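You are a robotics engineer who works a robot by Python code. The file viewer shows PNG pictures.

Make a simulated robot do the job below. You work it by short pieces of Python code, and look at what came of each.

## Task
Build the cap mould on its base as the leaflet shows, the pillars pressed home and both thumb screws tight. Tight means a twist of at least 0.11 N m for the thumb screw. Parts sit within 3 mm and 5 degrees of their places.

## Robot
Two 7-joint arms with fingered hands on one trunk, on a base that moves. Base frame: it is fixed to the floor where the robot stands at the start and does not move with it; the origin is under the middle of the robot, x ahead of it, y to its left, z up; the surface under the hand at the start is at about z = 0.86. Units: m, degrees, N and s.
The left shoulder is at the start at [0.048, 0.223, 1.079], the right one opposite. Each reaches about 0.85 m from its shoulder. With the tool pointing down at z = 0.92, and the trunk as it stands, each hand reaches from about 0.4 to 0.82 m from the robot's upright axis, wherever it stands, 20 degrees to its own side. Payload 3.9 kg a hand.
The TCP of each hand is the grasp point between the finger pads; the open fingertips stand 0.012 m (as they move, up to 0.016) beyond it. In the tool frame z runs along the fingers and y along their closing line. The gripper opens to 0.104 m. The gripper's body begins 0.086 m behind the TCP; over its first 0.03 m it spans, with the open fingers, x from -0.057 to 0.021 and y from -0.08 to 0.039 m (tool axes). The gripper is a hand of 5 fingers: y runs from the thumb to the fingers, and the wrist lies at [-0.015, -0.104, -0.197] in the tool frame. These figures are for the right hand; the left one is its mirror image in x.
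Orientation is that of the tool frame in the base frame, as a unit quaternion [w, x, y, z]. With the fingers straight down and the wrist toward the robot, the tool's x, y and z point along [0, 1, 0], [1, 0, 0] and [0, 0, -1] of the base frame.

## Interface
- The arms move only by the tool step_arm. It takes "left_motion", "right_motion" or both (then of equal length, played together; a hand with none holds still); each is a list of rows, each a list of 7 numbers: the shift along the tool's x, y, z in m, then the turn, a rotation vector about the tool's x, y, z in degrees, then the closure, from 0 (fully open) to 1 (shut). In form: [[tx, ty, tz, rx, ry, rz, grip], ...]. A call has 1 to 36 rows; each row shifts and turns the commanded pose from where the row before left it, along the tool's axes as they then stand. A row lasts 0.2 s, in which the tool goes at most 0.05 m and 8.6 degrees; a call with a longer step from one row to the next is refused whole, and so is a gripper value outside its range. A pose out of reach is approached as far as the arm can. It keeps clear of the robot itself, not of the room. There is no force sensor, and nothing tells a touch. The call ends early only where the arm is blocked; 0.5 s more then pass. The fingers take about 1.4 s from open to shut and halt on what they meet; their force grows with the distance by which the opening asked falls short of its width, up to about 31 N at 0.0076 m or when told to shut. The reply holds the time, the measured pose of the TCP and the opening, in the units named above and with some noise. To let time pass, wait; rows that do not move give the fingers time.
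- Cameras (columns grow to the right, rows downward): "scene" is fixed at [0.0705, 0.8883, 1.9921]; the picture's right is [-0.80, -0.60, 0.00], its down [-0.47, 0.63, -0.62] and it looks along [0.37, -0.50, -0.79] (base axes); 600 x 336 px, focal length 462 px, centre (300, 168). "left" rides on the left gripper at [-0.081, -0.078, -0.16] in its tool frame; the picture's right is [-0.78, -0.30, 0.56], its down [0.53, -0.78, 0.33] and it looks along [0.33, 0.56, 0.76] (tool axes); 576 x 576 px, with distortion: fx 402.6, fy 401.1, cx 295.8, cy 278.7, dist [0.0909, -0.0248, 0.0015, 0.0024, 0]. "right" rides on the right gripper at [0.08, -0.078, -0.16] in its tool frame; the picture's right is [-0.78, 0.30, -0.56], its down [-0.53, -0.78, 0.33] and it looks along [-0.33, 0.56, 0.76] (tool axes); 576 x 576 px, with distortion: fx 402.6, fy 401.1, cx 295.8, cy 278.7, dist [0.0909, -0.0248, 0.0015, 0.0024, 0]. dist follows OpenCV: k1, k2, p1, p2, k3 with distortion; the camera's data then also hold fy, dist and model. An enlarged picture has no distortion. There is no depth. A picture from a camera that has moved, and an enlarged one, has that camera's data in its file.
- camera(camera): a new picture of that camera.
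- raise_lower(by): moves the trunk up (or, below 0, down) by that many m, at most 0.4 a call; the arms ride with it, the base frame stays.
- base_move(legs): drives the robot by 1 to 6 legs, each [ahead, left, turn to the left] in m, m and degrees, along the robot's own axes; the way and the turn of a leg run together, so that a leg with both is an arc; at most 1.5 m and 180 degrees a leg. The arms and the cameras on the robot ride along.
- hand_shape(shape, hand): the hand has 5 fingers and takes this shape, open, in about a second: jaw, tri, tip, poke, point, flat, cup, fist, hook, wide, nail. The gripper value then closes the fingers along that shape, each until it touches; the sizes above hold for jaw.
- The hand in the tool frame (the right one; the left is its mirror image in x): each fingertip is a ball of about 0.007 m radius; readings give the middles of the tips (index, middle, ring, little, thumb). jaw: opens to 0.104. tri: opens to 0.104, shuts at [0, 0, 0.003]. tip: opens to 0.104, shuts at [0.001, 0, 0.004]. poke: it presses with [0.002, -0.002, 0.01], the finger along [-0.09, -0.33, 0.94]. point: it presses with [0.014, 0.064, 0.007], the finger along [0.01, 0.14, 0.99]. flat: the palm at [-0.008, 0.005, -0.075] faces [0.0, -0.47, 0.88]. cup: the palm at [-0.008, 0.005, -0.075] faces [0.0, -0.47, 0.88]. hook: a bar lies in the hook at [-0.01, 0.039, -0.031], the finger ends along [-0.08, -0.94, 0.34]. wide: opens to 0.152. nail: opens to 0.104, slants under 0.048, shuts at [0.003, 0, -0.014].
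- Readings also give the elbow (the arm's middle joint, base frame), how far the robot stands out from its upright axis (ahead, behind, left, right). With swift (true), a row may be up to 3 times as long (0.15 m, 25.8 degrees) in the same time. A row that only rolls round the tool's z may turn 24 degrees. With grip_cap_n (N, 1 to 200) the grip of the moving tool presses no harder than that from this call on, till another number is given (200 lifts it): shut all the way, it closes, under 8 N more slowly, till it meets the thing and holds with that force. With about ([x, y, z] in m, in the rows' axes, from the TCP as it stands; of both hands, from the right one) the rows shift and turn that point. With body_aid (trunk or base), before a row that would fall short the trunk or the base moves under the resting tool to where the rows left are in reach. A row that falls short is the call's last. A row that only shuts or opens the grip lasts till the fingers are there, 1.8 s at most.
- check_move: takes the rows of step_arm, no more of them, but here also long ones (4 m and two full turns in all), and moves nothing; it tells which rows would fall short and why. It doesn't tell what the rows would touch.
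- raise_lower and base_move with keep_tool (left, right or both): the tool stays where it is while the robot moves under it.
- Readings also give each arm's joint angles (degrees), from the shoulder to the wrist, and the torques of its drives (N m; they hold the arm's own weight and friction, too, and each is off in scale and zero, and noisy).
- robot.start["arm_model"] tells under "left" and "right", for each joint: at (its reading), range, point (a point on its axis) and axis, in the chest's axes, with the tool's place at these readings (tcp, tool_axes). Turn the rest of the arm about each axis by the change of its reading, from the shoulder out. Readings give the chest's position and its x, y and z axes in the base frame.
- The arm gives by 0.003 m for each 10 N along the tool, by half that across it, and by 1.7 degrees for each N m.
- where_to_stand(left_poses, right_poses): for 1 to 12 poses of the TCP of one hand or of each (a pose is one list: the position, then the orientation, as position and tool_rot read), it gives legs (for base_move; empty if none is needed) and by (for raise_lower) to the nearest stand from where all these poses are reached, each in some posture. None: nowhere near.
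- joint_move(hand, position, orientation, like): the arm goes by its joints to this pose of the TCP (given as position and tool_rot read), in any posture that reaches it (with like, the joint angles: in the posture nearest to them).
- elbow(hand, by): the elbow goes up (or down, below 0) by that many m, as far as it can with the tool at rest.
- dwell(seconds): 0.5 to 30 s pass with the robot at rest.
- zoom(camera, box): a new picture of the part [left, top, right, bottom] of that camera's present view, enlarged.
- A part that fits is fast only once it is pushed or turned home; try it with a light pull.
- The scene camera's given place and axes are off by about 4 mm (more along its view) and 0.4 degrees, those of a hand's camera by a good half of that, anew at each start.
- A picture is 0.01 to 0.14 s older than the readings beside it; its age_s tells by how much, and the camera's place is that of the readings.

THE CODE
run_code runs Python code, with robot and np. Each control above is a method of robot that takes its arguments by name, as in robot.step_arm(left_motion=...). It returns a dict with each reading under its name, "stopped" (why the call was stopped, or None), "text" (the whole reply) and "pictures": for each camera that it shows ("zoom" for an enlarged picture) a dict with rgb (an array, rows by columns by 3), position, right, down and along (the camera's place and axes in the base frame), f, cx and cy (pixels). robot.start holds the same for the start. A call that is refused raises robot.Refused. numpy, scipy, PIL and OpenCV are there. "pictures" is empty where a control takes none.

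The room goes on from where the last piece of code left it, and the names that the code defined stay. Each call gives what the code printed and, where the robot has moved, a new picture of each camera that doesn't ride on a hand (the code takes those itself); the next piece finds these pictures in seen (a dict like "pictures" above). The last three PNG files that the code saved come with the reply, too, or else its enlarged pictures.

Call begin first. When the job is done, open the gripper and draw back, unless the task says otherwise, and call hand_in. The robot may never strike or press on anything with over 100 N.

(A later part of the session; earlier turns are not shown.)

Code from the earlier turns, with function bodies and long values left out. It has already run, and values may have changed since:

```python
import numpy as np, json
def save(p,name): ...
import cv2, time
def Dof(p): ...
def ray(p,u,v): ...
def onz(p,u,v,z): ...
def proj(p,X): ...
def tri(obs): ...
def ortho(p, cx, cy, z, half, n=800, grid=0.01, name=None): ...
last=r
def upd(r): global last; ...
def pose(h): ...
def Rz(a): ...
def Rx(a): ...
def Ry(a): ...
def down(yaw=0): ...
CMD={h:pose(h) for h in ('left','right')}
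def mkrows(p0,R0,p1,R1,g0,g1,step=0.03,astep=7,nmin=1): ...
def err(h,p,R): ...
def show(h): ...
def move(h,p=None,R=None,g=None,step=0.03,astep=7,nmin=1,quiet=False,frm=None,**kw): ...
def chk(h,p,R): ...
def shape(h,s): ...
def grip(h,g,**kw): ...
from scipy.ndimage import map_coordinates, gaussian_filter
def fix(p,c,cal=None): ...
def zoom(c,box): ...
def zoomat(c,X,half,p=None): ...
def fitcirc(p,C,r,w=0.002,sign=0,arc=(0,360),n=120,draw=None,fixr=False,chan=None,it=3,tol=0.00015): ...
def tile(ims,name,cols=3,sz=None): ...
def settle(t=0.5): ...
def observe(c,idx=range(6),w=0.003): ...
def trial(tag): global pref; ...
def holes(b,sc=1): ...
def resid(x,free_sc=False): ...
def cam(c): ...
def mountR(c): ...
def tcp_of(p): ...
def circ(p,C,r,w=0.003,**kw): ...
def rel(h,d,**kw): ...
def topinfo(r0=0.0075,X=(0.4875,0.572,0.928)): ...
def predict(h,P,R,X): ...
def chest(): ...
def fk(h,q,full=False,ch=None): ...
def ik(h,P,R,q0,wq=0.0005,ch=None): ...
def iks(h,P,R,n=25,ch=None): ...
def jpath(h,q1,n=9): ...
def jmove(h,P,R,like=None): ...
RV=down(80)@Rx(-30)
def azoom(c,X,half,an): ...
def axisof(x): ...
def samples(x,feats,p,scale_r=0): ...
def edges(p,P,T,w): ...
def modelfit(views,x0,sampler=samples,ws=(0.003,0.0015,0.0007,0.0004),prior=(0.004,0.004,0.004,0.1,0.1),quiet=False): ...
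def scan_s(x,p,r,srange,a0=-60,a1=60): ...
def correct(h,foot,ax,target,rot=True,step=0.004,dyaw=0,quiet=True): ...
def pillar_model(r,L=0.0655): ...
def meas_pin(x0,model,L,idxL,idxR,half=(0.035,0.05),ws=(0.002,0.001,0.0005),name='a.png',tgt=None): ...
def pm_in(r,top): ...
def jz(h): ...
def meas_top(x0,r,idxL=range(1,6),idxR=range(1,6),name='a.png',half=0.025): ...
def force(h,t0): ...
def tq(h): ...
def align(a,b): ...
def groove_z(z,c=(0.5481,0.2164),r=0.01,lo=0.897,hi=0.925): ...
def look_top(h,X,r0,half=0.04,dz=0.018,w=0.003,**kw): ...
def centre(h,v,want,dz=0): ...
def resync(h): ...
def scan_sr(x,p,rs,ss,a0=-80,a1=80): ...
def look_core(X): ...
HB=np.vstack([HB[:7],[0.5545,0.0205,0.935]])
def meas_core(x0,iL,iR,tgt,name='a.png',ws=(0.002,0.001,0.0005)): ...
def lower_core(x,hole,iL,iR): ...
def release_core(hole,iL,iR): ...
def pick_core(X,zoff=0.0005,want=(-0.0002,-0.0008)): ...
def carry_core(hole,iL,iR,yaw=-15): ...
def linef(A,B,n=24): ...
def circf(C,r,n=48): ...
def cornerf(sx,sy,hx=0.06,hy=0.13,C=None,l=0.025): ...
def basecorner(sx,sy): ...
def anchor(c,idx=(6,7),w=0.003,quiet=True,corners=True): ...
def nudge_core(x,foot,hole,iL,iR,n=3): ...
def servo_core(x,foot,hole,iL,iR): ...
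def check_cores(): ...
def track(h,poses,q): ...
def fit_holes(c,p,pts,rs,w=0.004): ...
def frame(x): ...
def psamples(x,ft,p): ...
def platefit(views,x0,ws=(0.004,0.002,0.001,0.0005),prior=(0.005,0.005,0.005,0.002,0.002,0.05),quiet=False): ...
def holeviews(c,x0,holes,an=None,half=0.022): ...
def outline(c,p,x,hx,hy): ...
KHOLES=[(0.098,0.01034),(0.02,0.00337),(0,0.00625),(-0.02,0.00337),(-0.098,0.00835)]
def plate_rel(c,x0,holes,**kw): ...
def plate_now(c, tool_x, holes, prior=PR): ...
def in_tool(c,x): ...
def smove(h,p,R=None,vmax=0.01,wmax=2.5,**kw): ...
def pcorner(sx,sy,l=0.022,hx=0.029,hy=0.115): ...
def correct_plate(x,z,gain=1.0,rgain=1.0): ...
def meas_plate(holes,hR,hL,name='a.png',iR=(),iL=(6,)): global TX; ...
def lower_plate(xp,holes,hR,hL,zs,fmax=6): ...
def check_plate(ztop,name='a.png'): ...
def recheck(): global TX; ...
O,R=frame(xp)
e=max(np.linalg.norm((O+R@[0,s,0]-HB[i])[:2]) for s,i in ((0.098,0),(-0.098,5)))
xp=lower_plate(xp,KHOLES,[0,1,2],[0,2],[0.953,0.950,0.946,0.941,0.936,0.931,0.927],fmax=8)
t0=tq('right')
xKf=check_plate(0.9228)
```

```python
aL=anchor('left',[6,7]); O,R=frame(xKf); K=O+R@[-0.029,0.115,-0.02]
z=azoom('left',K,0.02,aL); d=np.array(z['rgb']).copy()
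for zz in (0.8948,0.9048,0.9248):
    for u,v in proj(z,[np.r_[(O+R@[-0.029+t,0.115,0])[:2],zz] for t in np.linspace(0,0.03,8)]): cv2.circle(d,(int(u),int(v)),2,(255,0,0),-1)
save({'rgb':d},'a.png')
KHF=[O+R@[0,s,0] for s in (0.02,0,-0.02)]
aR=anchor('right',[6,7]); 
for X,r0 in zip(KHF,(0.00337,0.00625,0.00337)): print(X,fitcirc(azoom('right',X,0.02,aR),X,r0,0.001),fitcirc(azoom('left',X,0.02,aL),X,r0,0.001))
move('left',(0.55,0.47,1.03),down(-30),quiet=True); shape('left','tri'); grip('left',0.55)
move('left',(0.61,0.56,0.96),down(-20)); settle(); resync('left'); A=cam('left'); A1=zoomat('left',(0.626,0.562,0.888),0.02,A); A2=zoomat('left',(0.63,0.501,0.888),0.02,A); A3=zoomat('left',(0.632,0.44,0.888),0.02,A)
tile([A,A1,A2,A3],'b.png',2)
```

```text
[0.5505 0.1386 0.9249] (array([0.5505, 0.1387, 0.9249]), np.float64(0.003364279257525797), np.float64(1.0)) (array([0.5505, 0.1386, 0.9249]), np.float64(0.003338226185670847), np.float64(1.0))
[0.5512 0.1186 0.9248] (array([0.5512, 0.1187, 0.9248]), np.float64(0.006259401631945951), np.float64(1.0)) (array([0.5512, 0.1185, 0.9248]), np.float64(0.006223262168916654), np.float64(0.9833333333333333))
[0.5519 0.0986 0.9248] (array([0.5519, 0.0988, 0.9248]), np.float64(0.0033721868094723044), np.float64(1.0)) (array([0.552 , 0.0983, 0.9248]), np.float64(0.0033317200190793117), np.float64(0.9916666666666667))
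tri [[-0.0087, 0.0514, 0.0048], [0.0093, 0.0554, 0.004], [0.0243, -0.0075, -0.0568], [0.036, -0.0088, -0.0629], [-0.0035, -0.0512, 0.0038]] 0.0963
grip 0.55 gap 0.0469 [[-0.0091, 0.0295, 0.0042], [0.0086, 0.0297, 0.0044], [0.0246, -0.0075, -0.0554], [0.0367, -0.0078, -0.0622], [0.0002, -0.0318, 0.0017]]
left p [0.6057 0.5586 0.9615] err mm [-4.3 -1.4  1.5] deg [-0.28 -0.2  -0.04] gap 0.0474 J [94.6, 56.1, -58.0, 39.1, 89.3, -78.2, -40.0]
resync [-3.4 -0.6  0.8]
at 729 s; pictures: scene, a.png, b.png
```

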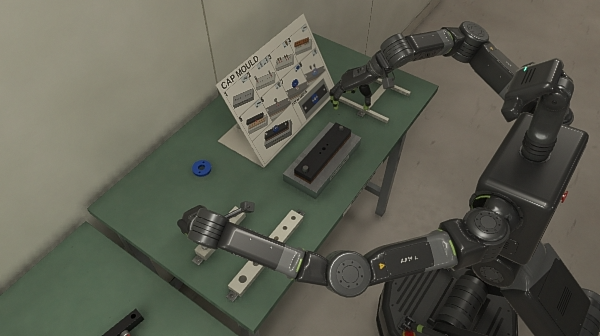

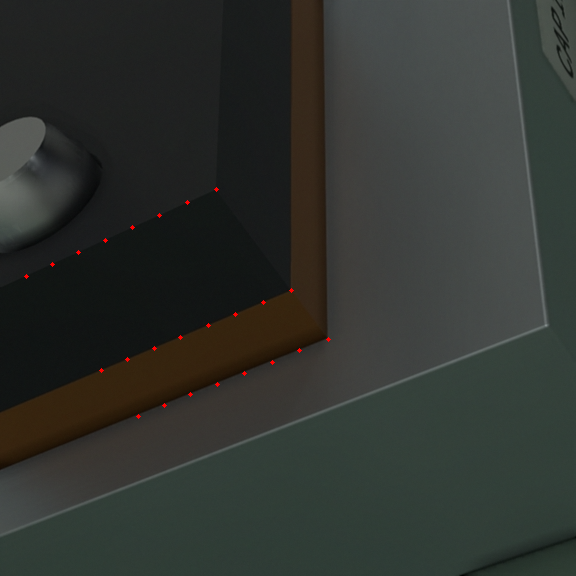

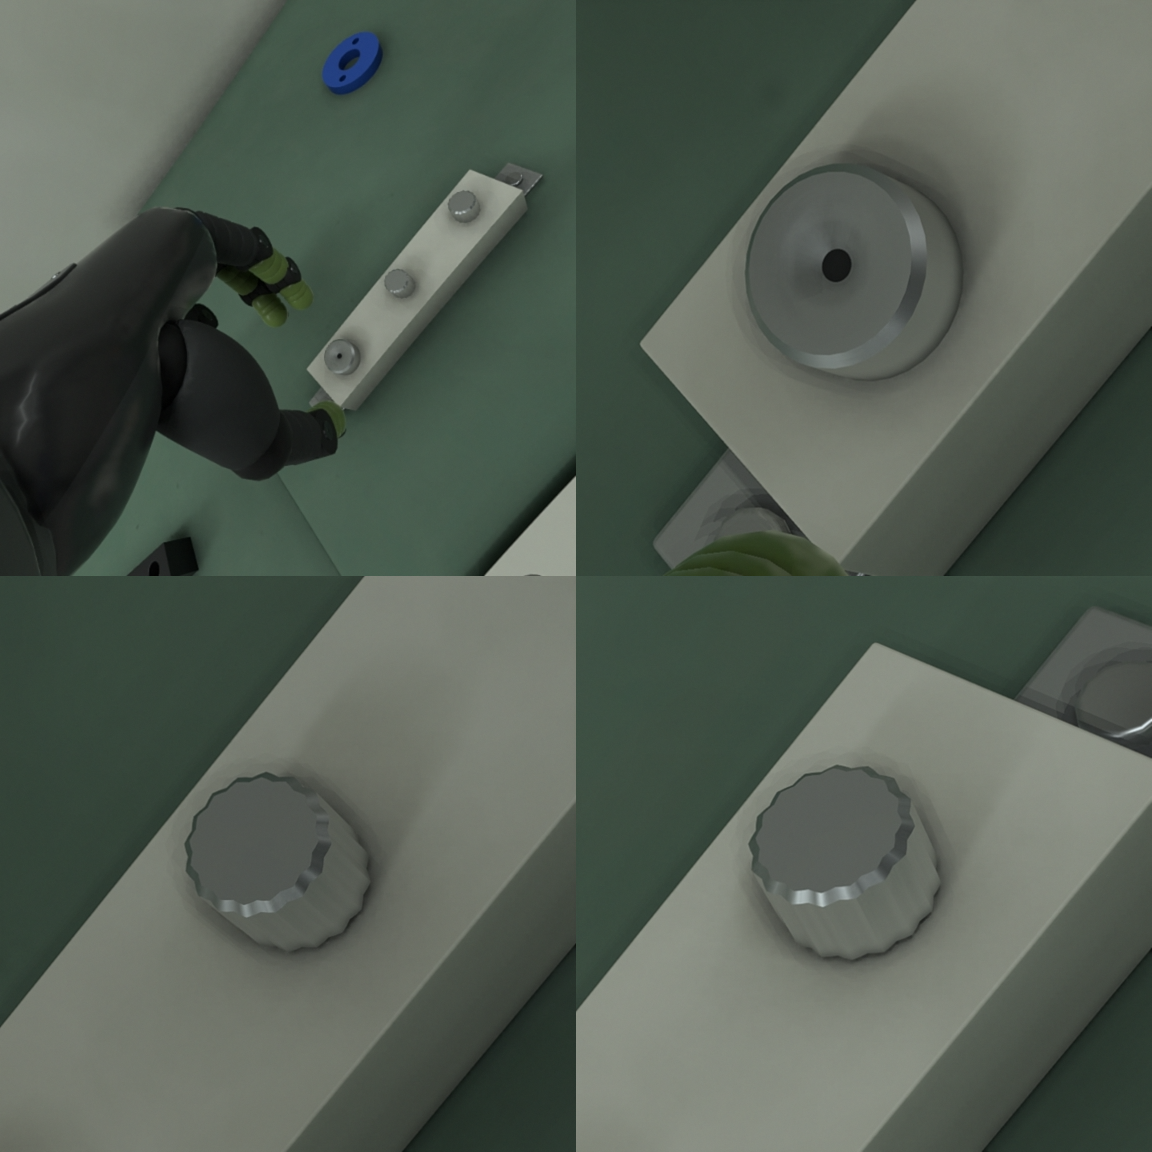

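```python
shape('right','fist'); grip('right',1.0)
PV2=np.array((0.56,-0.06,1.01)); print(chk('right',PV2,RV)[:100]); move('right',PV2,RV)
move('left',(0.60,0.53,0.96),down(15)@Rx(-10)); settle(); B=cam('left'); B1=zoomat('left',(0.626,0.562,0.888),0.02,B); B2=zoomat('left',(0.63,0.501,0.888),0.02,B); B3=zoomat('left',(0.632,0.44,0.888),0.02,B)
aR=anchor('right',[6,7],quiet=False); R1=azoom('right',(0.63,0.5,0.888),0.02,aR)
tile([B,B1,B2,R1],'b.png',2); save(aR[1],'a.png')
```

```text
fist [[0.0055, -0.0061, -0.0542], [-0.0103, -0.008, -0.0523], [-0.0243, -0.01, -0.0586], [-0.0384, -0.0103, -0.0609], [0.0209, 0.0205, -0.0209]] 0.0001
grip 1.0 gap 0.0001 [[0.0065, -0.0062, -0.0578], [-0.0104, -0.0069, -0.0569], [-0.0244, -0.0095, -0.0633], [-0.0372, -0.0098, -0.0649], [0.0205, 0.0192, -0.0196]]
every row is in reach
right fingertips at the last pose, as now bent (base frame): [[0.549, -0.092, 
right p [ 0.5608 -0.0609  1.01  ] err mm [ 0.8 -0.9  0. ] deg [ 0.39 -0.01  0.14] gap 0.0001 J [80.6, 37.3, -53.2, 83.5, 116.9, -61.9, -44.1]
left p [0.6014 0.5295 0.9617] err mm [ 1.4 -0.5  1.7] deg [-0.09 -0.24  0.33] gap 0.0474 J [86.0, 71.5, -63.9, 81.0, 64.6, -60.8, 26.0]
anchor right [6, 7] 7 lines [ 0.69 -0.19  0.48] [-0.01  0.    0.  ] res 1.4
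at 735 s; pictures: scene, b.png, a.png
```

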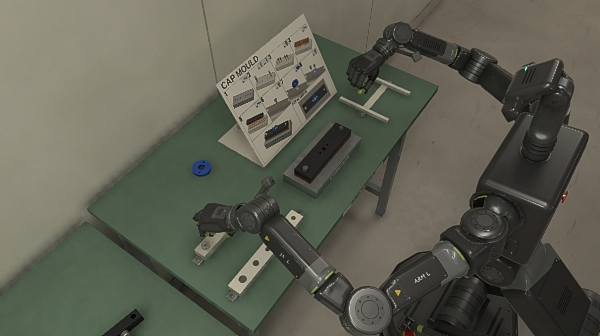

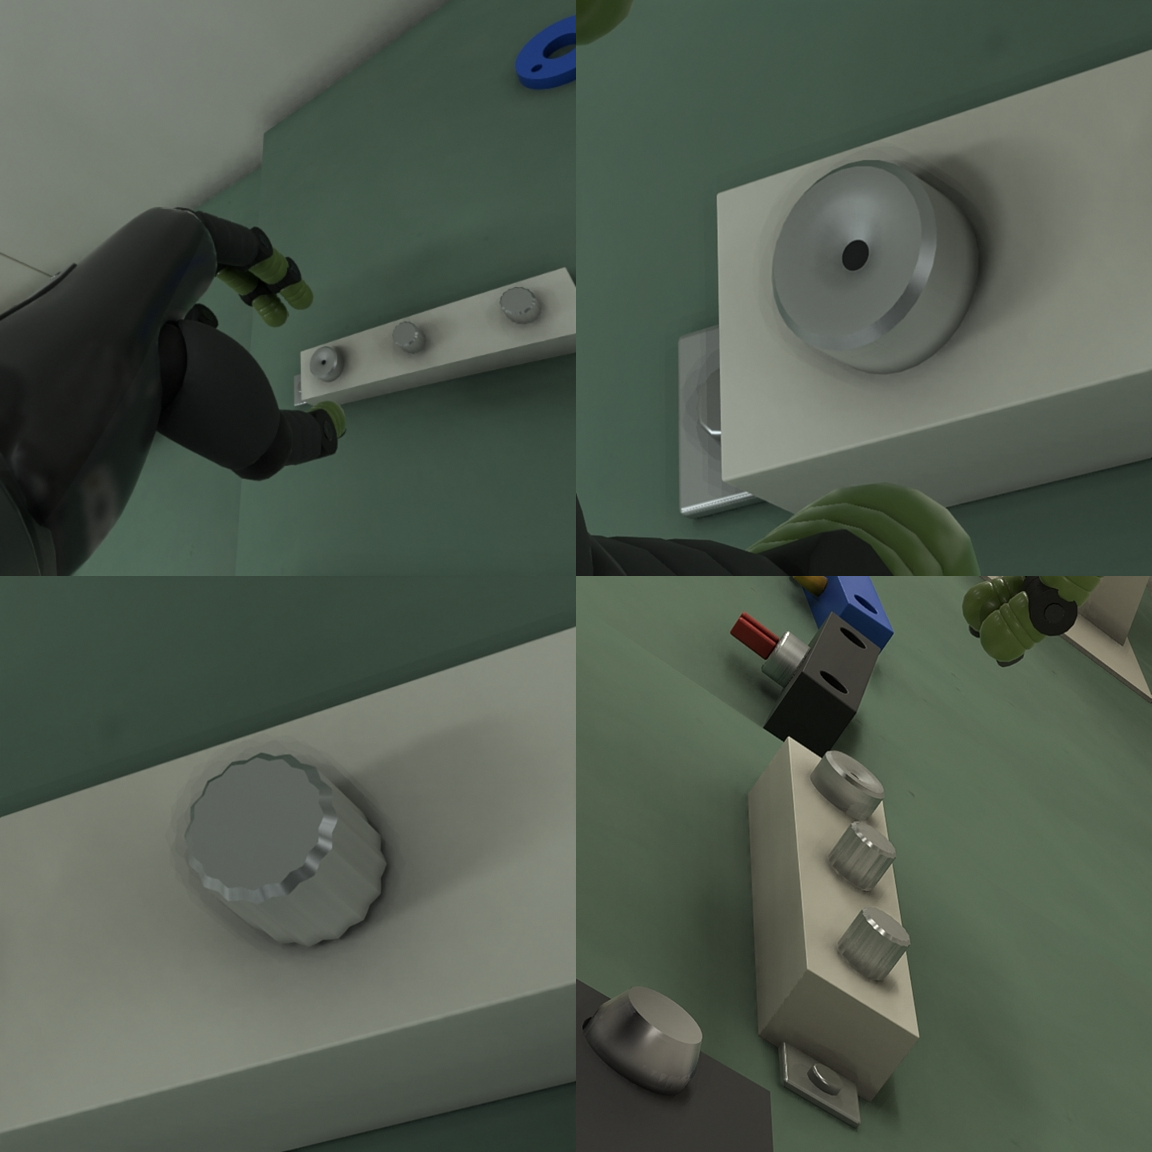

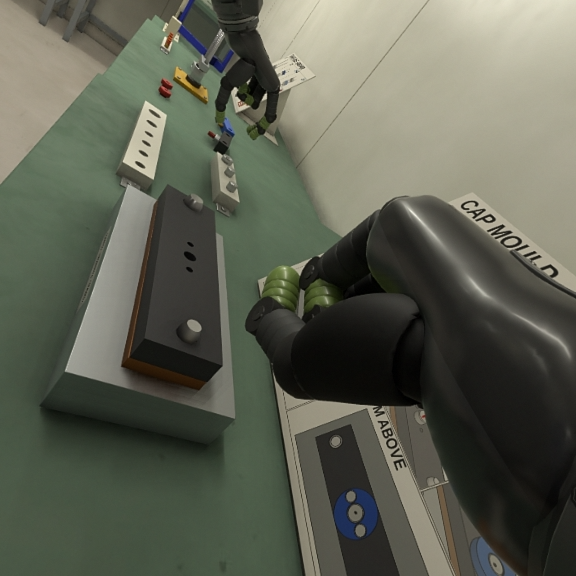

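```python
print('rack',tri([(A1,640-576,344),(B1,718-576,194)]),tri([(A1,843-576,569),(B1,722-576,480),(R1,789-576,738-576)]),tri([(A3,875-576,643-576),(R1,918-576,1036-576)]))
print('bush',tri([(A1,836-576,262),(B1,853-576,252),(R1,855-576,775-576)]))
print('s1',tri([(A2,254,838-576),(B2,257,822-576),(R1,870-576,839-576)]))
print('s2',tri([(A3,830-576,831-576),(R1,883-576,925-576)]))
for z in (A1,B1):
    o,d=circ(z,(0.626,0.563,0.8935),0.01,0.003); print(o); xc=np.r_[o[0],0,0]
    print(scan_sr(xc,z,np.arange(0.0097,0.0104,0.0001),np.arange(-0.009,-0.005,0.0002)))
o,d=circ(A2,(0.629,0.502,0.896),0.008,0.003,tol=0.0003); print(o)
```

```text
rack (array([0.6473, 0.5883, 0.8802]), [0.0002, 0.0002]) (array([0.6096, 0.5857, 0.8823]), [0.0003, 0.0008, 0.0005]) (array([0.65  , 0.4178, 0.8831]), [0.0008, 0.0008])
bush (array([0.6282, 0.5613, 0.8918]), [0.0004, 0.0009, 0.0011])
s1 (array([0.63  , 0.5012, 0.8963]), [0.001, 0.0013, 0.0022])
s2 (array([0.6312, 0.4417, 0.8963]), [0.0013, 0.0013])
(array([0.6277, 0.5616, 0.8935]), np.float64(0.010918547061076998), np.float64(0.9166666666666666))
[(0.197, 0.0097, -0.0054), (0.207, 0.0103, -0.0086), (0.212, 0.0098, -0.0056)]
(array([0.6282, 0.56  , 0.8935]), np.float64(0.0109470982884375), np.float64(0.9083333333333333))
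[(0.162, 0.0097, -0.0056), (0.162, 0.0101, -0.009), (0.167, 0.0102, -0.0088)]
(array([0.6306, 0.5018, 0.896 ]), np.float64(0.007787968284883576), np.float64(0.8916666666666667))
at 735 s; pictures: none, as the robot has not moved
```

```python
def look_part(X,r0,half=0.025,tol=0.00015):
    p=cam('left'); z=zoomat('left',X-[0,0,0.004],half,p); o,d=circ(z,X,r0,0.003,fixr=True,tol=tol); t,R=tcp_of(z); v=R.T@(o[0]-t)
    o2=fitcirc(z,o[0],r0,0.0006,tol=tol); Xc=z['position']+(o2[0]-z['position'])*r0/o2[1]
    print('part',o[0],'inl %.2f'%o[2],'tool',(v*1000).round(2),'by radius',(R.T@(Xc-t)*1000).round(2),'tcp',t,'read',pose('left')[0]); return v,d
XB=np.array([0.6283,0.5617,0.8912]); want=(-0.0002,-0.0012)
move('left',XB+[0,0,0.06],down(-10),quiet=True); grip('left',0.62); move('left',XB+[0,0,0.03],step=0.01,quiet=True); settle()
v,d0=look_part(XB,0.011); centre('left',v,want,-(v[2]-0.014)); v,d1=look_part(XB,0.011)
centre('left',v,want,-(v[2]-0.0055)); v,d2=look_part(XB,0.011); t0=tq('left')
for k in range(4):
    rel('left',(0,0,-0.001),quiet=True); settle(); F=force('left',t0); print('  F',F.round(1)); v,d3=look_part(XB,0.011)
    if F[2]>1.6 or v[2]<0.0026: break
R1=zoomat('right',XB,0.02); tile([d3,R1],'a.png'); show('left')
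```

```text
grip 0.62 gap 0.0351 [[-0.0085, 0.0245, 0.0039], [0.009, 0.0253, 0.0028], [0.0244, -0.007, -0.0556], [0.0359, -0.0081, -0.0636], [-0.0016, -0.0212, 0.0019]]
part [0.6281 0.5605 0.8912] inl 0.88 tool [-1.77 -0.21 27.63] by radius [-1.62 -0.07 27.97] tcp [0.6287 0.5623 0.9188] read [0.6286 0.5631 0.9202]
part [0.6289 0.5605 0.8912] inl 0.39 tool [ 0.49 -0.02 16.18] by radius [ 2.87  1.23 20.84] tcp [0.6288 0.56   0.9074] read [0.6295 0.5599 0.909 ]
part [0.6287 0.5606 0.8912] inl 0.47 tool [-0.13 -1.3   4.72] by radius [-0.85 -1.88  3.61] tcp [0.63   0.5605 0.8959] read [0.6313 0.56   0.8982]
  F [ 0.  -0.3 -0. ]
part [0.628  0.5592 0.8912] inl 0.44 tool [-1.42 -2.82  3.25] by radius [ 0.71 -1.8   6.74] tcp [0.631  0.5601 0.8944] read [0.6309 0.5596 0.8966]
  F [ 1.  -0.4 -0.6]
part [0.6283 0.5601 0.8912] inl 0.46 tool [-0.61 -2.28  3.12] by radius [-0.03 -2.56  3.31] tcp [0.6307 0.5603 0.8943] read [0.6306 0.5605 0.8948]
  F [ 0.3 -0.4 -0.6]
part [0.6279 0.5612 0.8912] inl 0.64 tool [-0.1  -2.18  2.29] by radius [ 0.03 -2.19  2.39] tcp [0.6301 0.5609 0.8935] read [0.6305 0.5581 0.8944]
left p [0.6305 0.5581 0.8944] err mm [ 0.2 -2.4  0.5] deg [-0.07  0.09  0.02] gap 0.0376 J [88.3, 55.2, -62.3, 39.9, 89.0, -66.0, -30.3]
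at 745 s; pictures: scene, a.png
```

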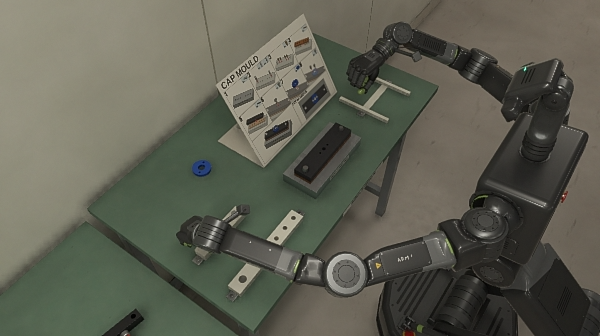

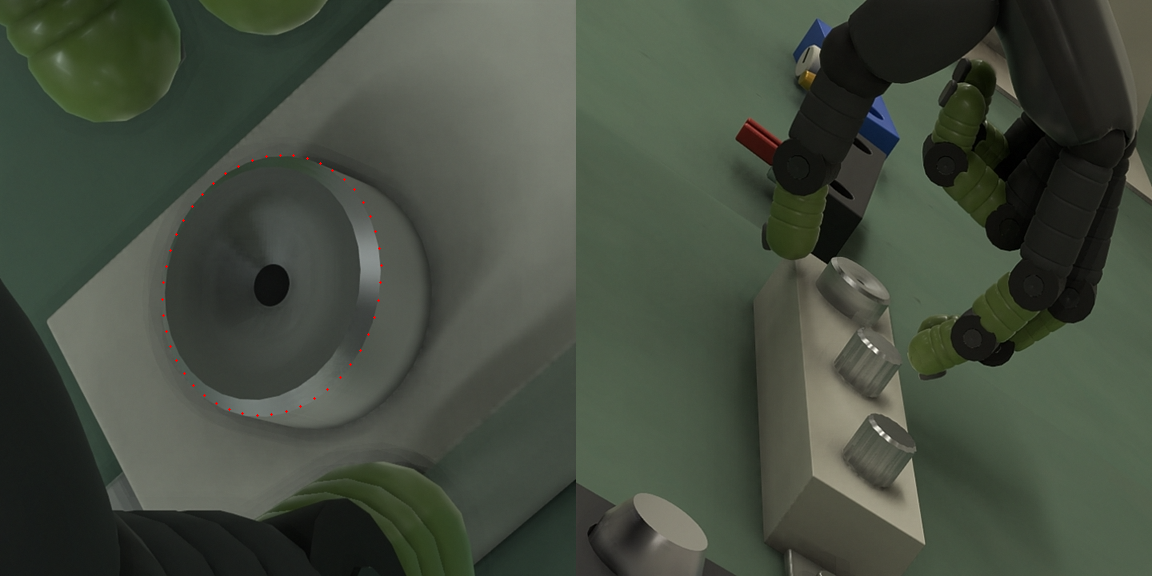

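```python
centre('left',v,(-0.0002,-0.0015),0.0003)
grip('left',1.0,grip_cap_n=6); settle(1); v,d0=look_part(XB,0.011); R0_=zoomat('right',XB,0.02); print(last['left_fingertips'])
rel('left',(0,0,0.012),step=0.002,quiet=True); settle(); v,d1=look_part(XB+[0,0,0.012],0.011); R1=zoomat('right',XB,0.02)
tile([d0,R0_,d1,R1],'a.png',2); print(last['left_fingertips'])
```

```text
grip 1.0 gap 0.0221 [[-0.0073, 0.0183, 0.0044], [0.0085, 0.017, 0.0038], [0.0244, -0.007, -0.0556], [0.0357, -0.0082, -0.0617], [-0.0008, -0.0214, 0.0025]]
part [0.6293 0.5596 0.8912] inl 0.50 tool [-0.64 -0.06  3.01] by radius [2.48 3.35 9.08] tcp [0.6295 0.5602 0.8942] read [0.6288 0.5616 0.8956]
[[-0.0092, 0.0189, 0.004], [0.0093, 0.015, 0.0035], [0.0246, -0.0061, -0.0638], [0.0362, -0.0073, -0.0682], [-0.0006, -0.0171, 0.0023]]
part [0.6277 0.5645 0.9032] inl 0.24 tool [ 4.22 -2.7   2.02] by radius [ 7.75 -0.34  7.47] tcp [0.6297 0.5598 0.9052] read [0.6294 0.5599 0.9071]
[[-0.0097, 0.0053, 0.0052], [0.0091, 0.0054, 0.0036], [0.0246, -0.0068, -0.0565], [0.0353, -0.009, -0.0617], [-0.0004, -0.006, 0.0025]]
at 750 s; pictures: scene, a.png
```

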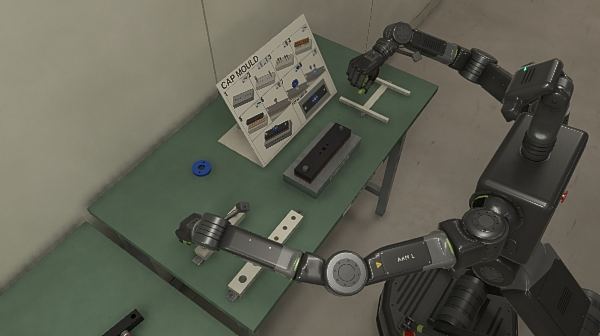

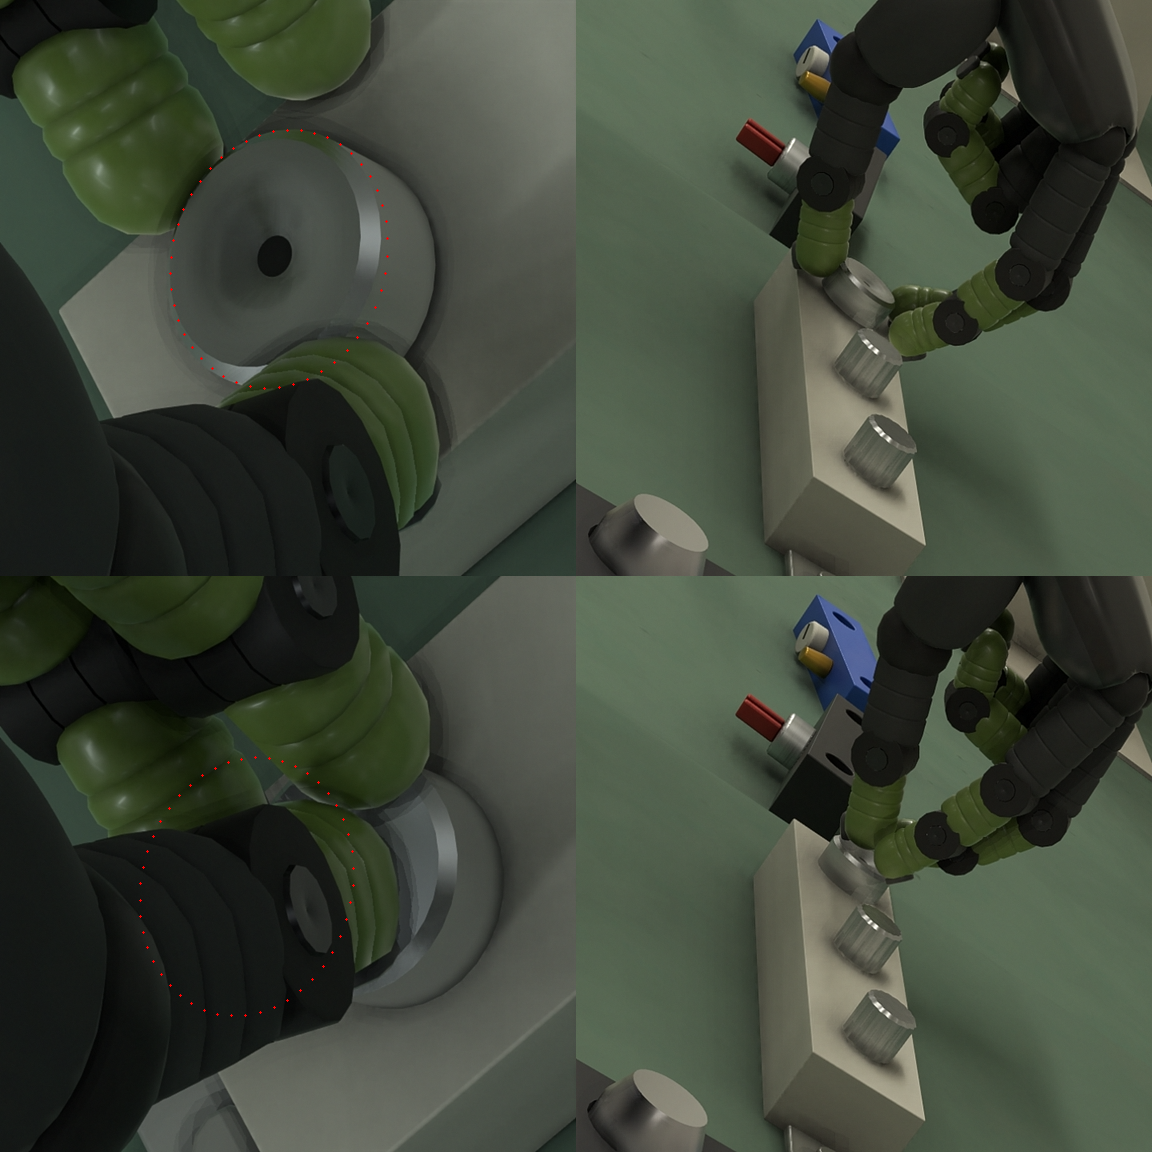

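```python
rel('left',(0,0,0.008),quiet=True); grip('left',0.70); settle()
p=cam('left'); z=zoomat('left',XB-[0,0,0.004],0.025,p); o,d=circ(z,XB,0.011,0.003); print(o)
xc=np.r_[o[0],0,0]; print(scan_sr(xc,z,[o[1]],np.arange(-0.011,-0.005,0.0001)))
save({'rgb':d},'a.png')
```

```text
grip 0.7 gap 0.0285 [[-0.0091, 0.0224, 0.004], [0.0091, 0.0216, 0.0033], [0.0248, -0.0067, -0.0546], [0.0367, -0.0091, -0.0619], [-0.0001, -0.0238, 0.0023]]
(array([0.6297, 0.5613, 0.8912]), np.float64(0.011005162580139376), np.float64(0.7583333333333333))
[(0.077, 0.01101, -0.008), (0.088, 0.01101, -0.0079), (0.1, 0.01101, -0.0081)]
at 753 s; pictures: scene, a.png
```

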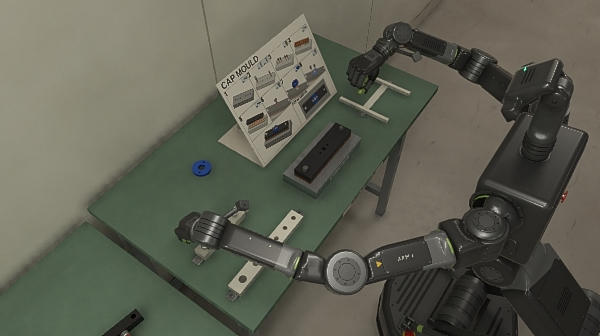

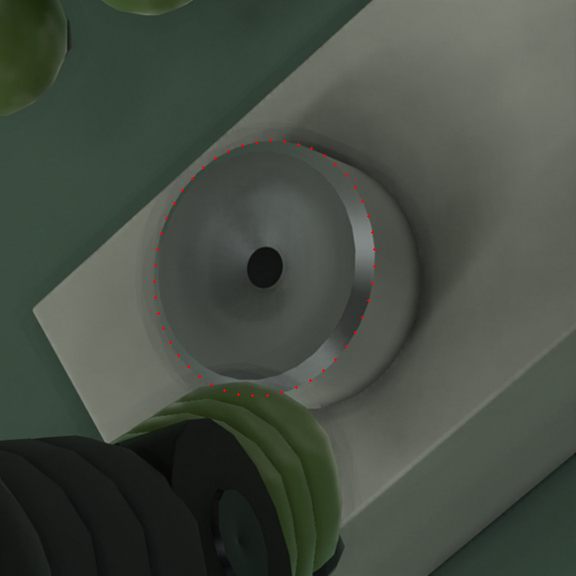

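```python
move('left',R=down(-10)@Rx(-2),quiet=True); settle()
v,d0=look_part(XB,0.011); centre('left',v,(-0.0002,-0.0008),-(v[2]-0.012)); v,d0=look_part(XB,0.011)
centre('left',v,(-0.0002,-0.0008),-(v[2]-0.0058)); v,d0=look_part(XB,0.011)
grip('left',1.0,grip_cap_n=3); settle(1); print(last['left_fingertips']); t0=tq('left'); ims=[zoomat('right',XB,0.02)]
for k in range(6):
    rel('left',(0,0,-0.0012),quiet=True); settle(); F=force('left',t0); print('  F',F.round(1),pose('left')[0],last['left_fingertips'][0],last['left_fingertips'][1],last['left_fingertips'][4])
    if F[2]>4.5: break
v,d1=look_part(XB,0.011); ims.append(zoomat('right',XB,0.02)); tile([d0,ims[0],d1,ims[1]],'a.png',2)
```

```text
part [0.6302 0.5607 0.8912] inl 0.80 tool [ 0.06 -1.58 22.19] by radius [-0.15 -1.79 21.7 ] tcp [0.631  0.5606 0.9134] read [0.6305 0.561  0.9142]
part [0.6297 0.5595 0.8912] inl 0.44 tool [-1.26 -0.18 10.53] by radius [ 1.45  2.3  15.57] tcp [0.6297 0.5608 0.9017] read [0.6302 0.5604 0.9039]
part [0.63   0.5601 0.8912] inl 0.47 tool [0.46 0.19 8.27] by radius [ 2.58  2.02 12.12] tcp [0.6294 0.5597 0.8995] read [0.629  0.5588 0.9001]
grip 1.0 gap 0.0107 [[-0.0085, 0.0104, 0.0049], [0.009, 0.0116, 0.004], [0.0251, -0.0067, -0.0579], [0.0363, -0.0077, -0.0653], [-0.0004, -0.0155, 0.0036]]
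[[-0.0089, 0.0087, 0.0036], [0.0084, 0.0127, 0.0037], [0.0252, -0.0061, -0.06], [0.0361, -0.0072, -0.0656], [0.0001, -0.0149, 0.0019]]
  F [-0.8  0.5  0.5] [0.629  0.5597 0.9003] [-0.0089, 0.0087, 0.0036] [0.009, 0.0114, 0.004] [0.0, -0.0152, 0.0032]
  F [-0.9  0.4  3.1] [0.6287 0.5596 0.9002] [-0.0089, 0.0087, 0.0036] [0.009, 0.0119, 0.0038] [0.0008, -0.0147, 0.0019]
  F [0.  0.2 5.5] [0.629  0.5591 0.9006] [-0.0087, 0.01, 0.0036] [0.0079, 0.0117, 0.0039] [-0.0001, -0.0155, 0.0033]
part [0.6283 0.5607 0.8912] inl 0.34 tool [ 1.21 -1.11  8.7 ] by radius [ 2.34  0.03 10.96] tcp [0.6289 0.5594 0.8999] read [0.629  0.5591 0.9006]
at 761 s; pictures: scene, a.png
```

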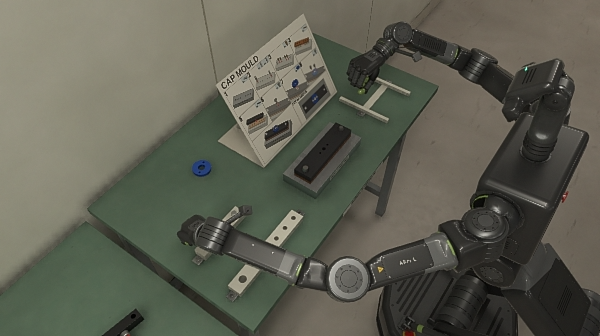

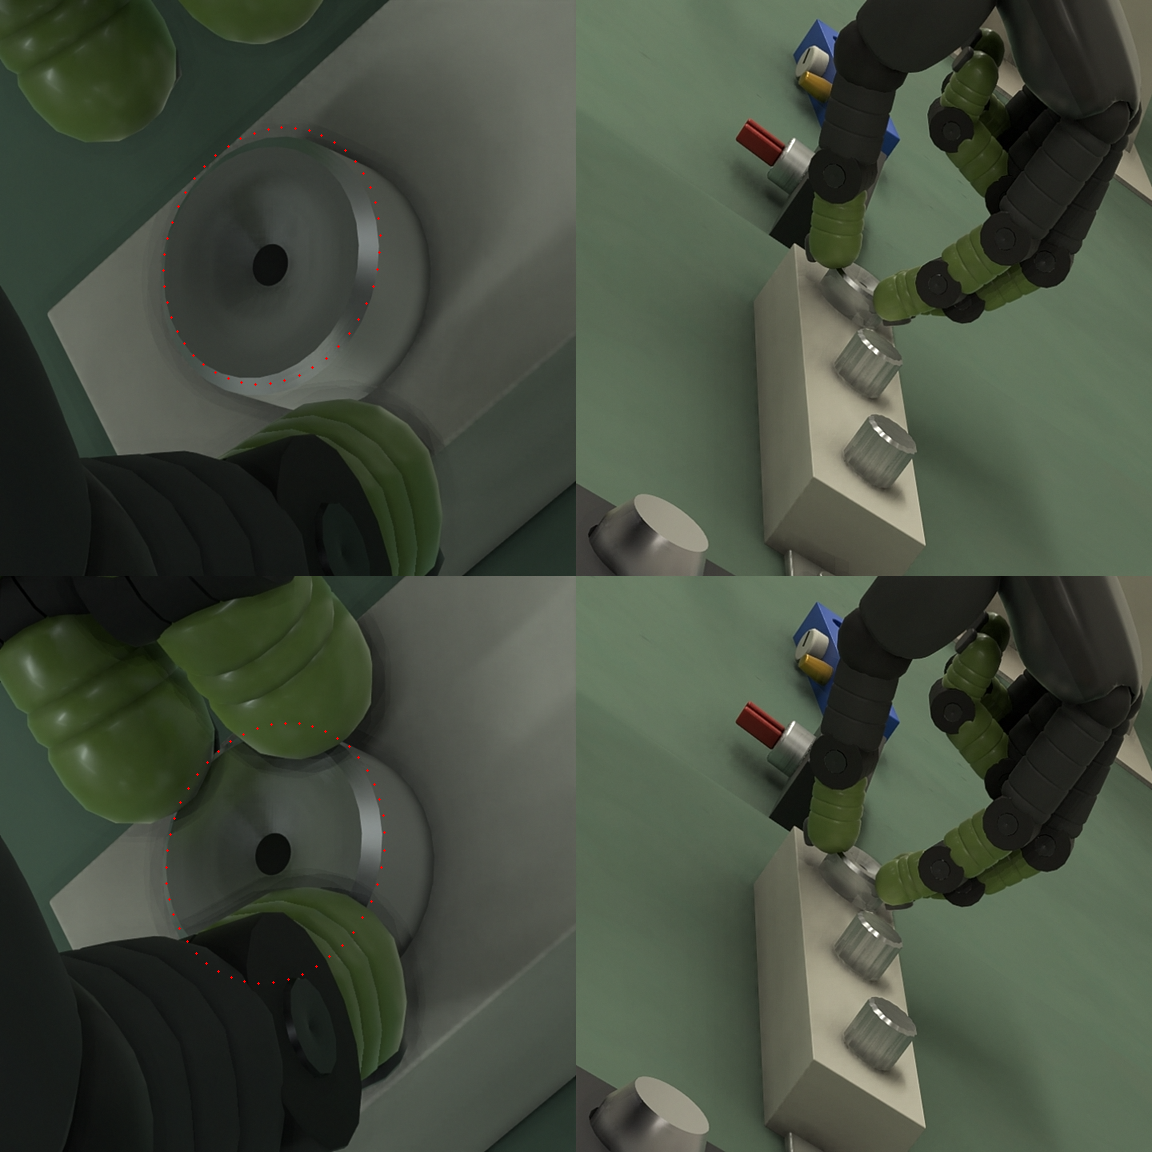

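```python
rel('left',(0,0,0.004),quiet=True); grip('left',0.7); rel('left',(0,0,0.012),quiet=True)
move('left',R=down(-10),quiet=True); shape('left','nail'); grip('left',0.725,grip_cap_n=200); settle()
def look_bush(X,half=0.025):
    p=cam('left'); z=zoomat('left',X-[0,0,0.004],half,p); t,R=tcp_of(z)
    C,r,inl=fitcirc(z,X-[0,0,0.0012],0.0015,0.0014,sign=1,it=1)
    if inl<0.8:
        g=gaussian_filter(np.asarray(z['rgb'],float).sum(2),6); u0,v0=proj(z,X)[0].astype(int); sub=g[v0-70:v0+70,u0-70:u0+70]; j=np.unravel_index(sub.argmin(),sub.shape); C=onz(z,u0-70+j[1],v0-70+j[0],X[2]-0.0012)
        C,r,inl=fitcirc(z,C,0.0015,0.0007,sign=1)
    o,d=circ(z,np.r_[C[:2],X[2]],0.011,0.0008,fixr=True); v=R.T@(o[0]-t)
    print('bush',o[0],'inl %.2f %.2f'%(inl,o[2]),'tool',(v*1000).round(2),'tcp',t,'read',pose('left')[0],'fk',jz('left'),'cmd',CMD['left'][0]); return v,d
v,d0=look_bush(XB); tile([d0,zoomat('right',XB+[0,0,0.02],0.02)],'a.png')
```

```text
grip 0.7 gap 0.0331 [[-0.0094, 0.0232, 0.0038], [0.0077, 0.0218, 0.0037], [0.0249, -0.0073, -0.0556], [0.0365, -0.007, -0.0627], [-0.0008, -0.0238, 0.0039]]
nail [[-0.0003, 0.058, 0.0034], [0.0089, -0.0045, -0.0447], [0.0249, -0.0073, -0.0556], [0.0372, -0.008, -0.0627], [0.0009, -0.0586, 0.002]] 0.0985
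grip 0.725 gap 0.0271 [[-0.0021, 0.0195, -0.0147], [0.009, -0.0032, -0.047], [0.0249, -0.0079, -0.0557], [0.0372, -0.008, -0.0627], [-0.002, -0.0229, -0.0154]]
bush [0.6284 0.5605 0.8912] inl 1.00 0.78 tool [ 0.83 -1.2  19.36] tcp [0.6294 0.5596 0.9106] read [0.6289 0.5592 0.9128] fk [0.6299 0.5565 0.9156] cmd [0.6293 0.5599 0.9117]
at 768 s; pictures: scene, a.png
```

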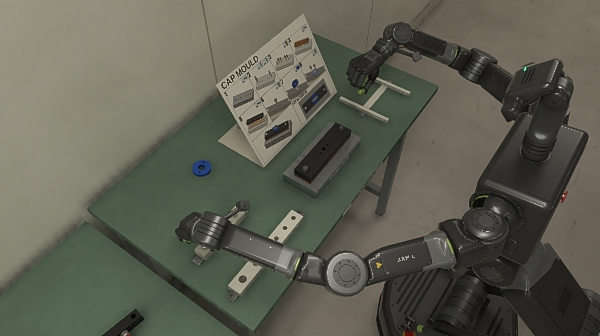

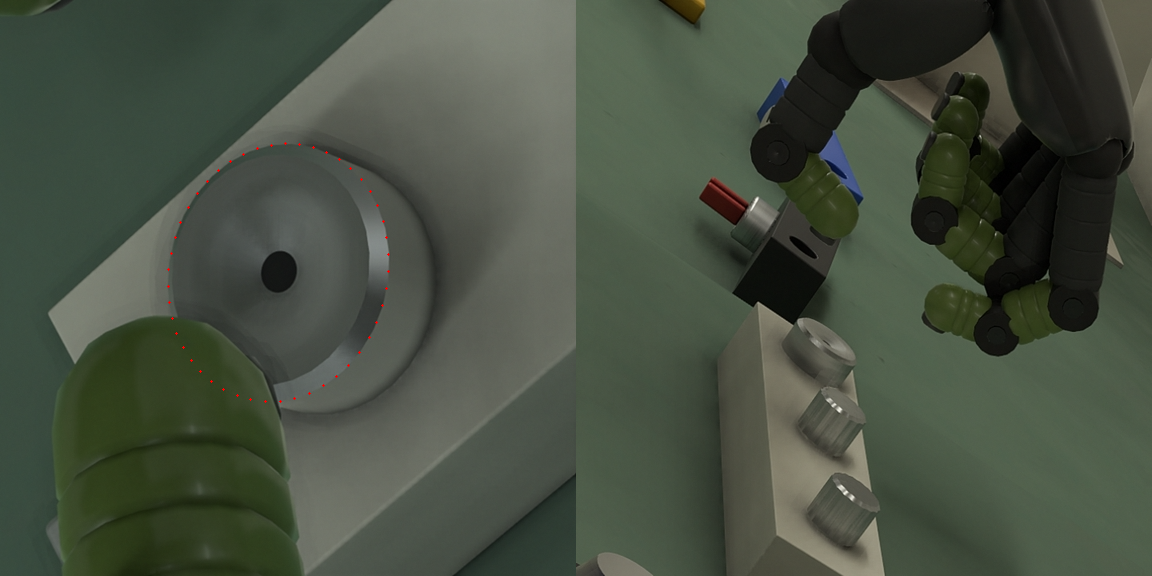

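```python
grip('left',0.69); ft=np.array(last['left_fingertips']); mid=(ft[0]+ft[4])/2; print(mid)
want=(mid[0]+0.0003,mid[1])
centre('left',v,want,-0.015); v,d0=look_bush(XB)
centre('left',v,want,-0.012); t0=tq('left'); ims=[zoomat('right',XB,0.02)]
for k in range(9):
    rel('left',(0,0,-0.0015),quiet=True); settle(); F=force('left',t0); print('  F',F.round(1),pose('left')[0],last['left_fingertips'][0],last['left_fingertips'][4])
    if F[2]>2: break
v,d1=look_bush(XB); ims.append(zoomat('right',XB,0.02)); tile([d0,ims[0],d1,ims[1]],'a.png',2)
```

```text
grip 0.69 gap 0.031 [[-0.0019, 0.0235, -0.0134], [0.009, -0.0032, -0.047], [0.0249, -0.0079, -0.0557], [0.036, -0.0083, -0.0622], [-0.0021, -0.0247, -0.0144]]
[-0.002  -0.0006 -0.0139]
bush [0.629  0.56   0.8912] inl 0.86 0.68 tool [-1.3  -0.65  4.64] tcp [0.6298 0.5612 0.8958] read [0.6297 0.5614 0.8976] fk [0.63   0.558  0.9003] cmd [0.6292 0.5625 0.8967]
  F [ 0.6 -0.2  0.1] [0.6297 0.5621 0.8838] [-0.0019, 0.0235, -0.0134] [-0.0021, -0.0247, -0.0144]
  F [ 1.1 -0.7 -0.1] [0.6309 0.5617 0.8826] [-0.0019, 0.0235, -0.0134] [-0.0021, -0.0247, -0.0144]
  F [ 0.4 -0.1  0.4] [0.6294 0.5623 0.8815] [-0.0019, 0.0235, -0.0134] [-0.0021, -0.0247, -0.0144]
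  F [ 0.3 -0.6  0.3] [0.6282 0.5624 0.881 ] [-0.0019, 0.0235, -0.0134] [-0.0021, -0.0247, -0.0144]
  F [ 0.4 -0.8  0.4] [0.6296 0.563  0.8778] [-0.0019, 0.0235, -0.0134] [-0.0021, -0.0247, -0.0144]
  F [ 2.1 -0.5  1.5] [0.6302 0.5623 0.8766] [-0.0019, 0.0235, -0.0134] [-0.0011, -0.0241, -0.0148]
  F [ 0.5 -0.1  5.3] [0.6305 0.5628 0.8769] [-0.0019, 0.0235, -0.0134] [-0.0016, -0.0233, -0.0161]
bush [0.6283 0.561  0.8912] inl 1.00 0.78 tool [ -2.28  -0.9  -16.37] tcp [0.6296 0.5631 0.8748] read [0.6305 0.5628 0.8769] fk [0.6303 0.5603 0.8774] cmd [0.6292 0.5629 0.8742]
at 779 s; pictures: scene, a.png
```

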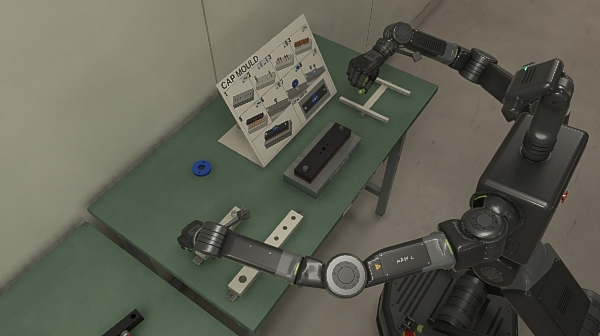

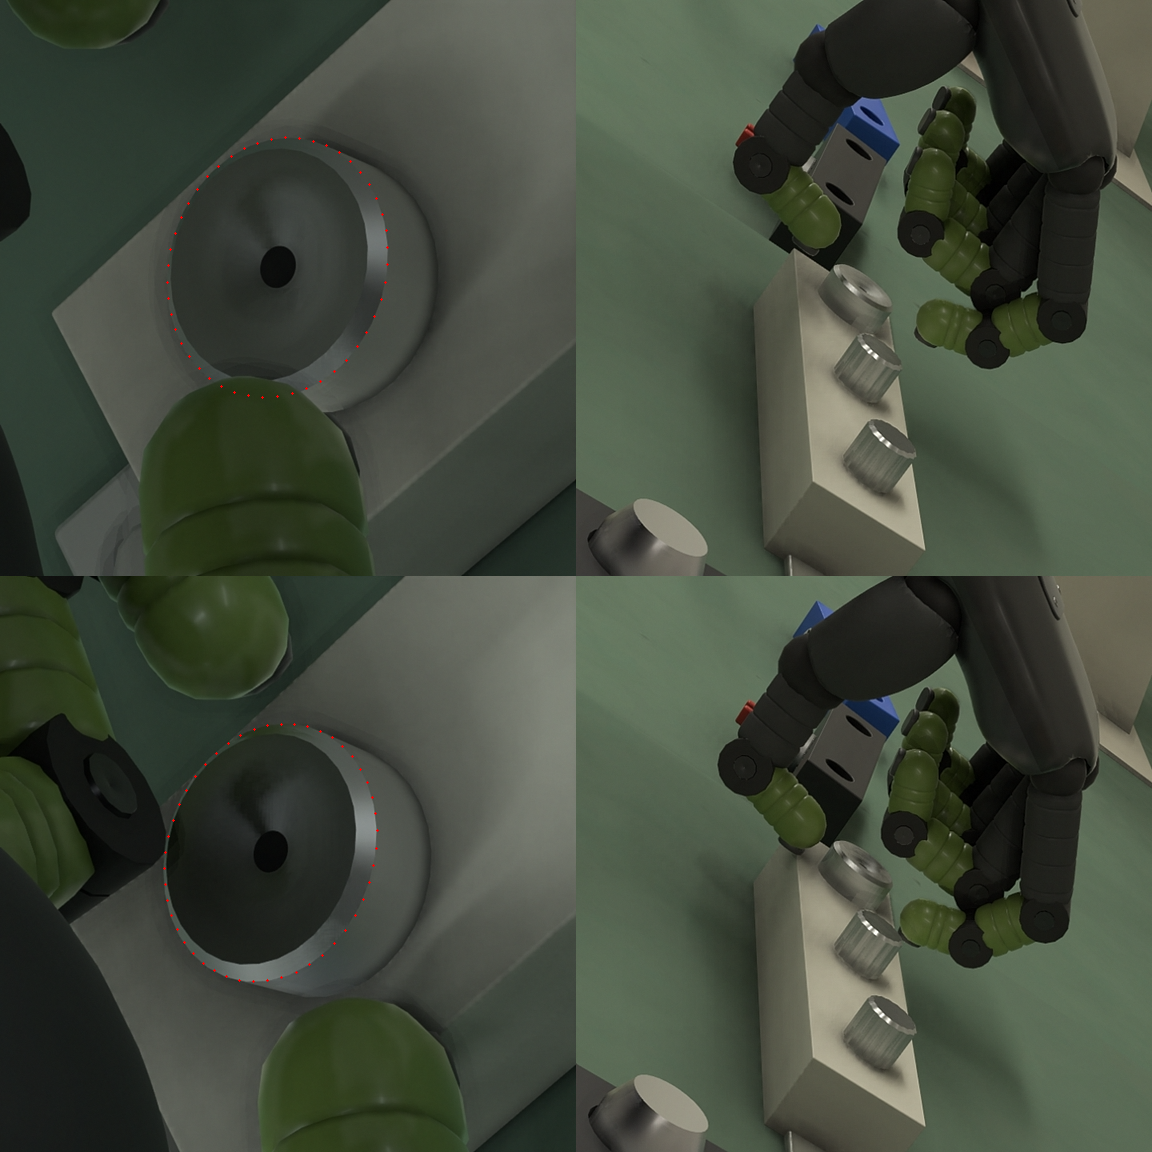

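```python
rel('left',(0,0,0.0065),step=0.002,quiet=True); grip('left',0.735); settle(); ft=np.array(last['left_fingertips']); mid=(ft[0]+ft[4])/2; print(mid)
v,d0=look_bush(XB); centre('left',v,(mid[0],mid[1]+0.0007)); t0=tq('left'); v,d0=look_bush(XB); ims=[zoomat('right',XB,0.02)]
for k in range(7):
    rel('left',(0,0,-0.001),quiet=True); settle(); F=force('left',t0); print('  F',F.round(1),pose('left')[0],last['left_fingertips'][0],last['left_fingertips'][4])
    if F[2]>1.8: break
v,d1=look_bush(XB); ims.append(zoomat('right',XB,0.02)); tile([d0,ims[0],d1,ims[1]],'a.png',2)
```

```text
grip 0.735 gap 0.0265 [[-0.0026, 0.0214, -0.0138], [0.009, -0.0032, -0.047], [0.0249, -0.0079, -0.0557], [0.0364, -0.0087, -0.0614], [-0.0027, -0.0227, -0.0145]]
[-0.0027 -0.0007 -0.0141]
bush [0.6282 0.5619 0.8912] inl 1.00 0.75 tool [ -1.84   0.01 -12.1 ] tcp [0.6285 0.5637 0.8791] read [0.6289 0.5635 0.8788] fk [0.6293 0.5599 0.8819] cmd [0.6292 0.5629 0.8807]
bush [0.6283 0.5619 0.8912] inl 1.00 0.74 tool [ -2.36  -0.31 -11.8 ] tcp [0.629  0.5641 0.8794] read [0.63   0.5628 0.8806] fk [0.6293 0.5608 0.8812] cmd [0.6293 0.5637 0.8807]
  F [ 0.4 -0.1 -0.6] [0.6299 0.5625 0.8794] [-0.0026, 0.0214, -0.0138] [-0.0027, -0.0227, -0.0145]
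  F [-0.3  0.1 -0. ] [0.6289 0.5636 0.879 ] [-0.0026, 0.0214, -0.0138] [-0.0027, -0.0227, -0.0145]
  F [ 0.5 -0.2 -0.1] [0.6295 0.563  0.878 ] [-0.0026, 0.0214, -0.0138] [-0.0027, -0.0227, -0.0145]
  F [0.1 0.  0.2] [0.6291 0.563  0.8777] [-0.0026, 0.0214, -0.0138] [-0.0027, -0.0227, -0.0145]
  F [-0.9  0.5  3.2] [0.6297 0.5627 0.8775] [-0.0026, 0.0214, -0.0138] [-0.0028, -0.0221, -0.0152]
bush [0.6294 0.5616 0.8912] inl 0.88 0.82 tool [ -2.45   0.13 -15.  ] tcp [0.6297 0.564  0.8762] read [0.6297 0.5627 0.8775] fk [0.6289 0.5611 0.8787] cmd [0.6293 0.5637 0.8757]
at 788 s; pictures: scene, a.png
```

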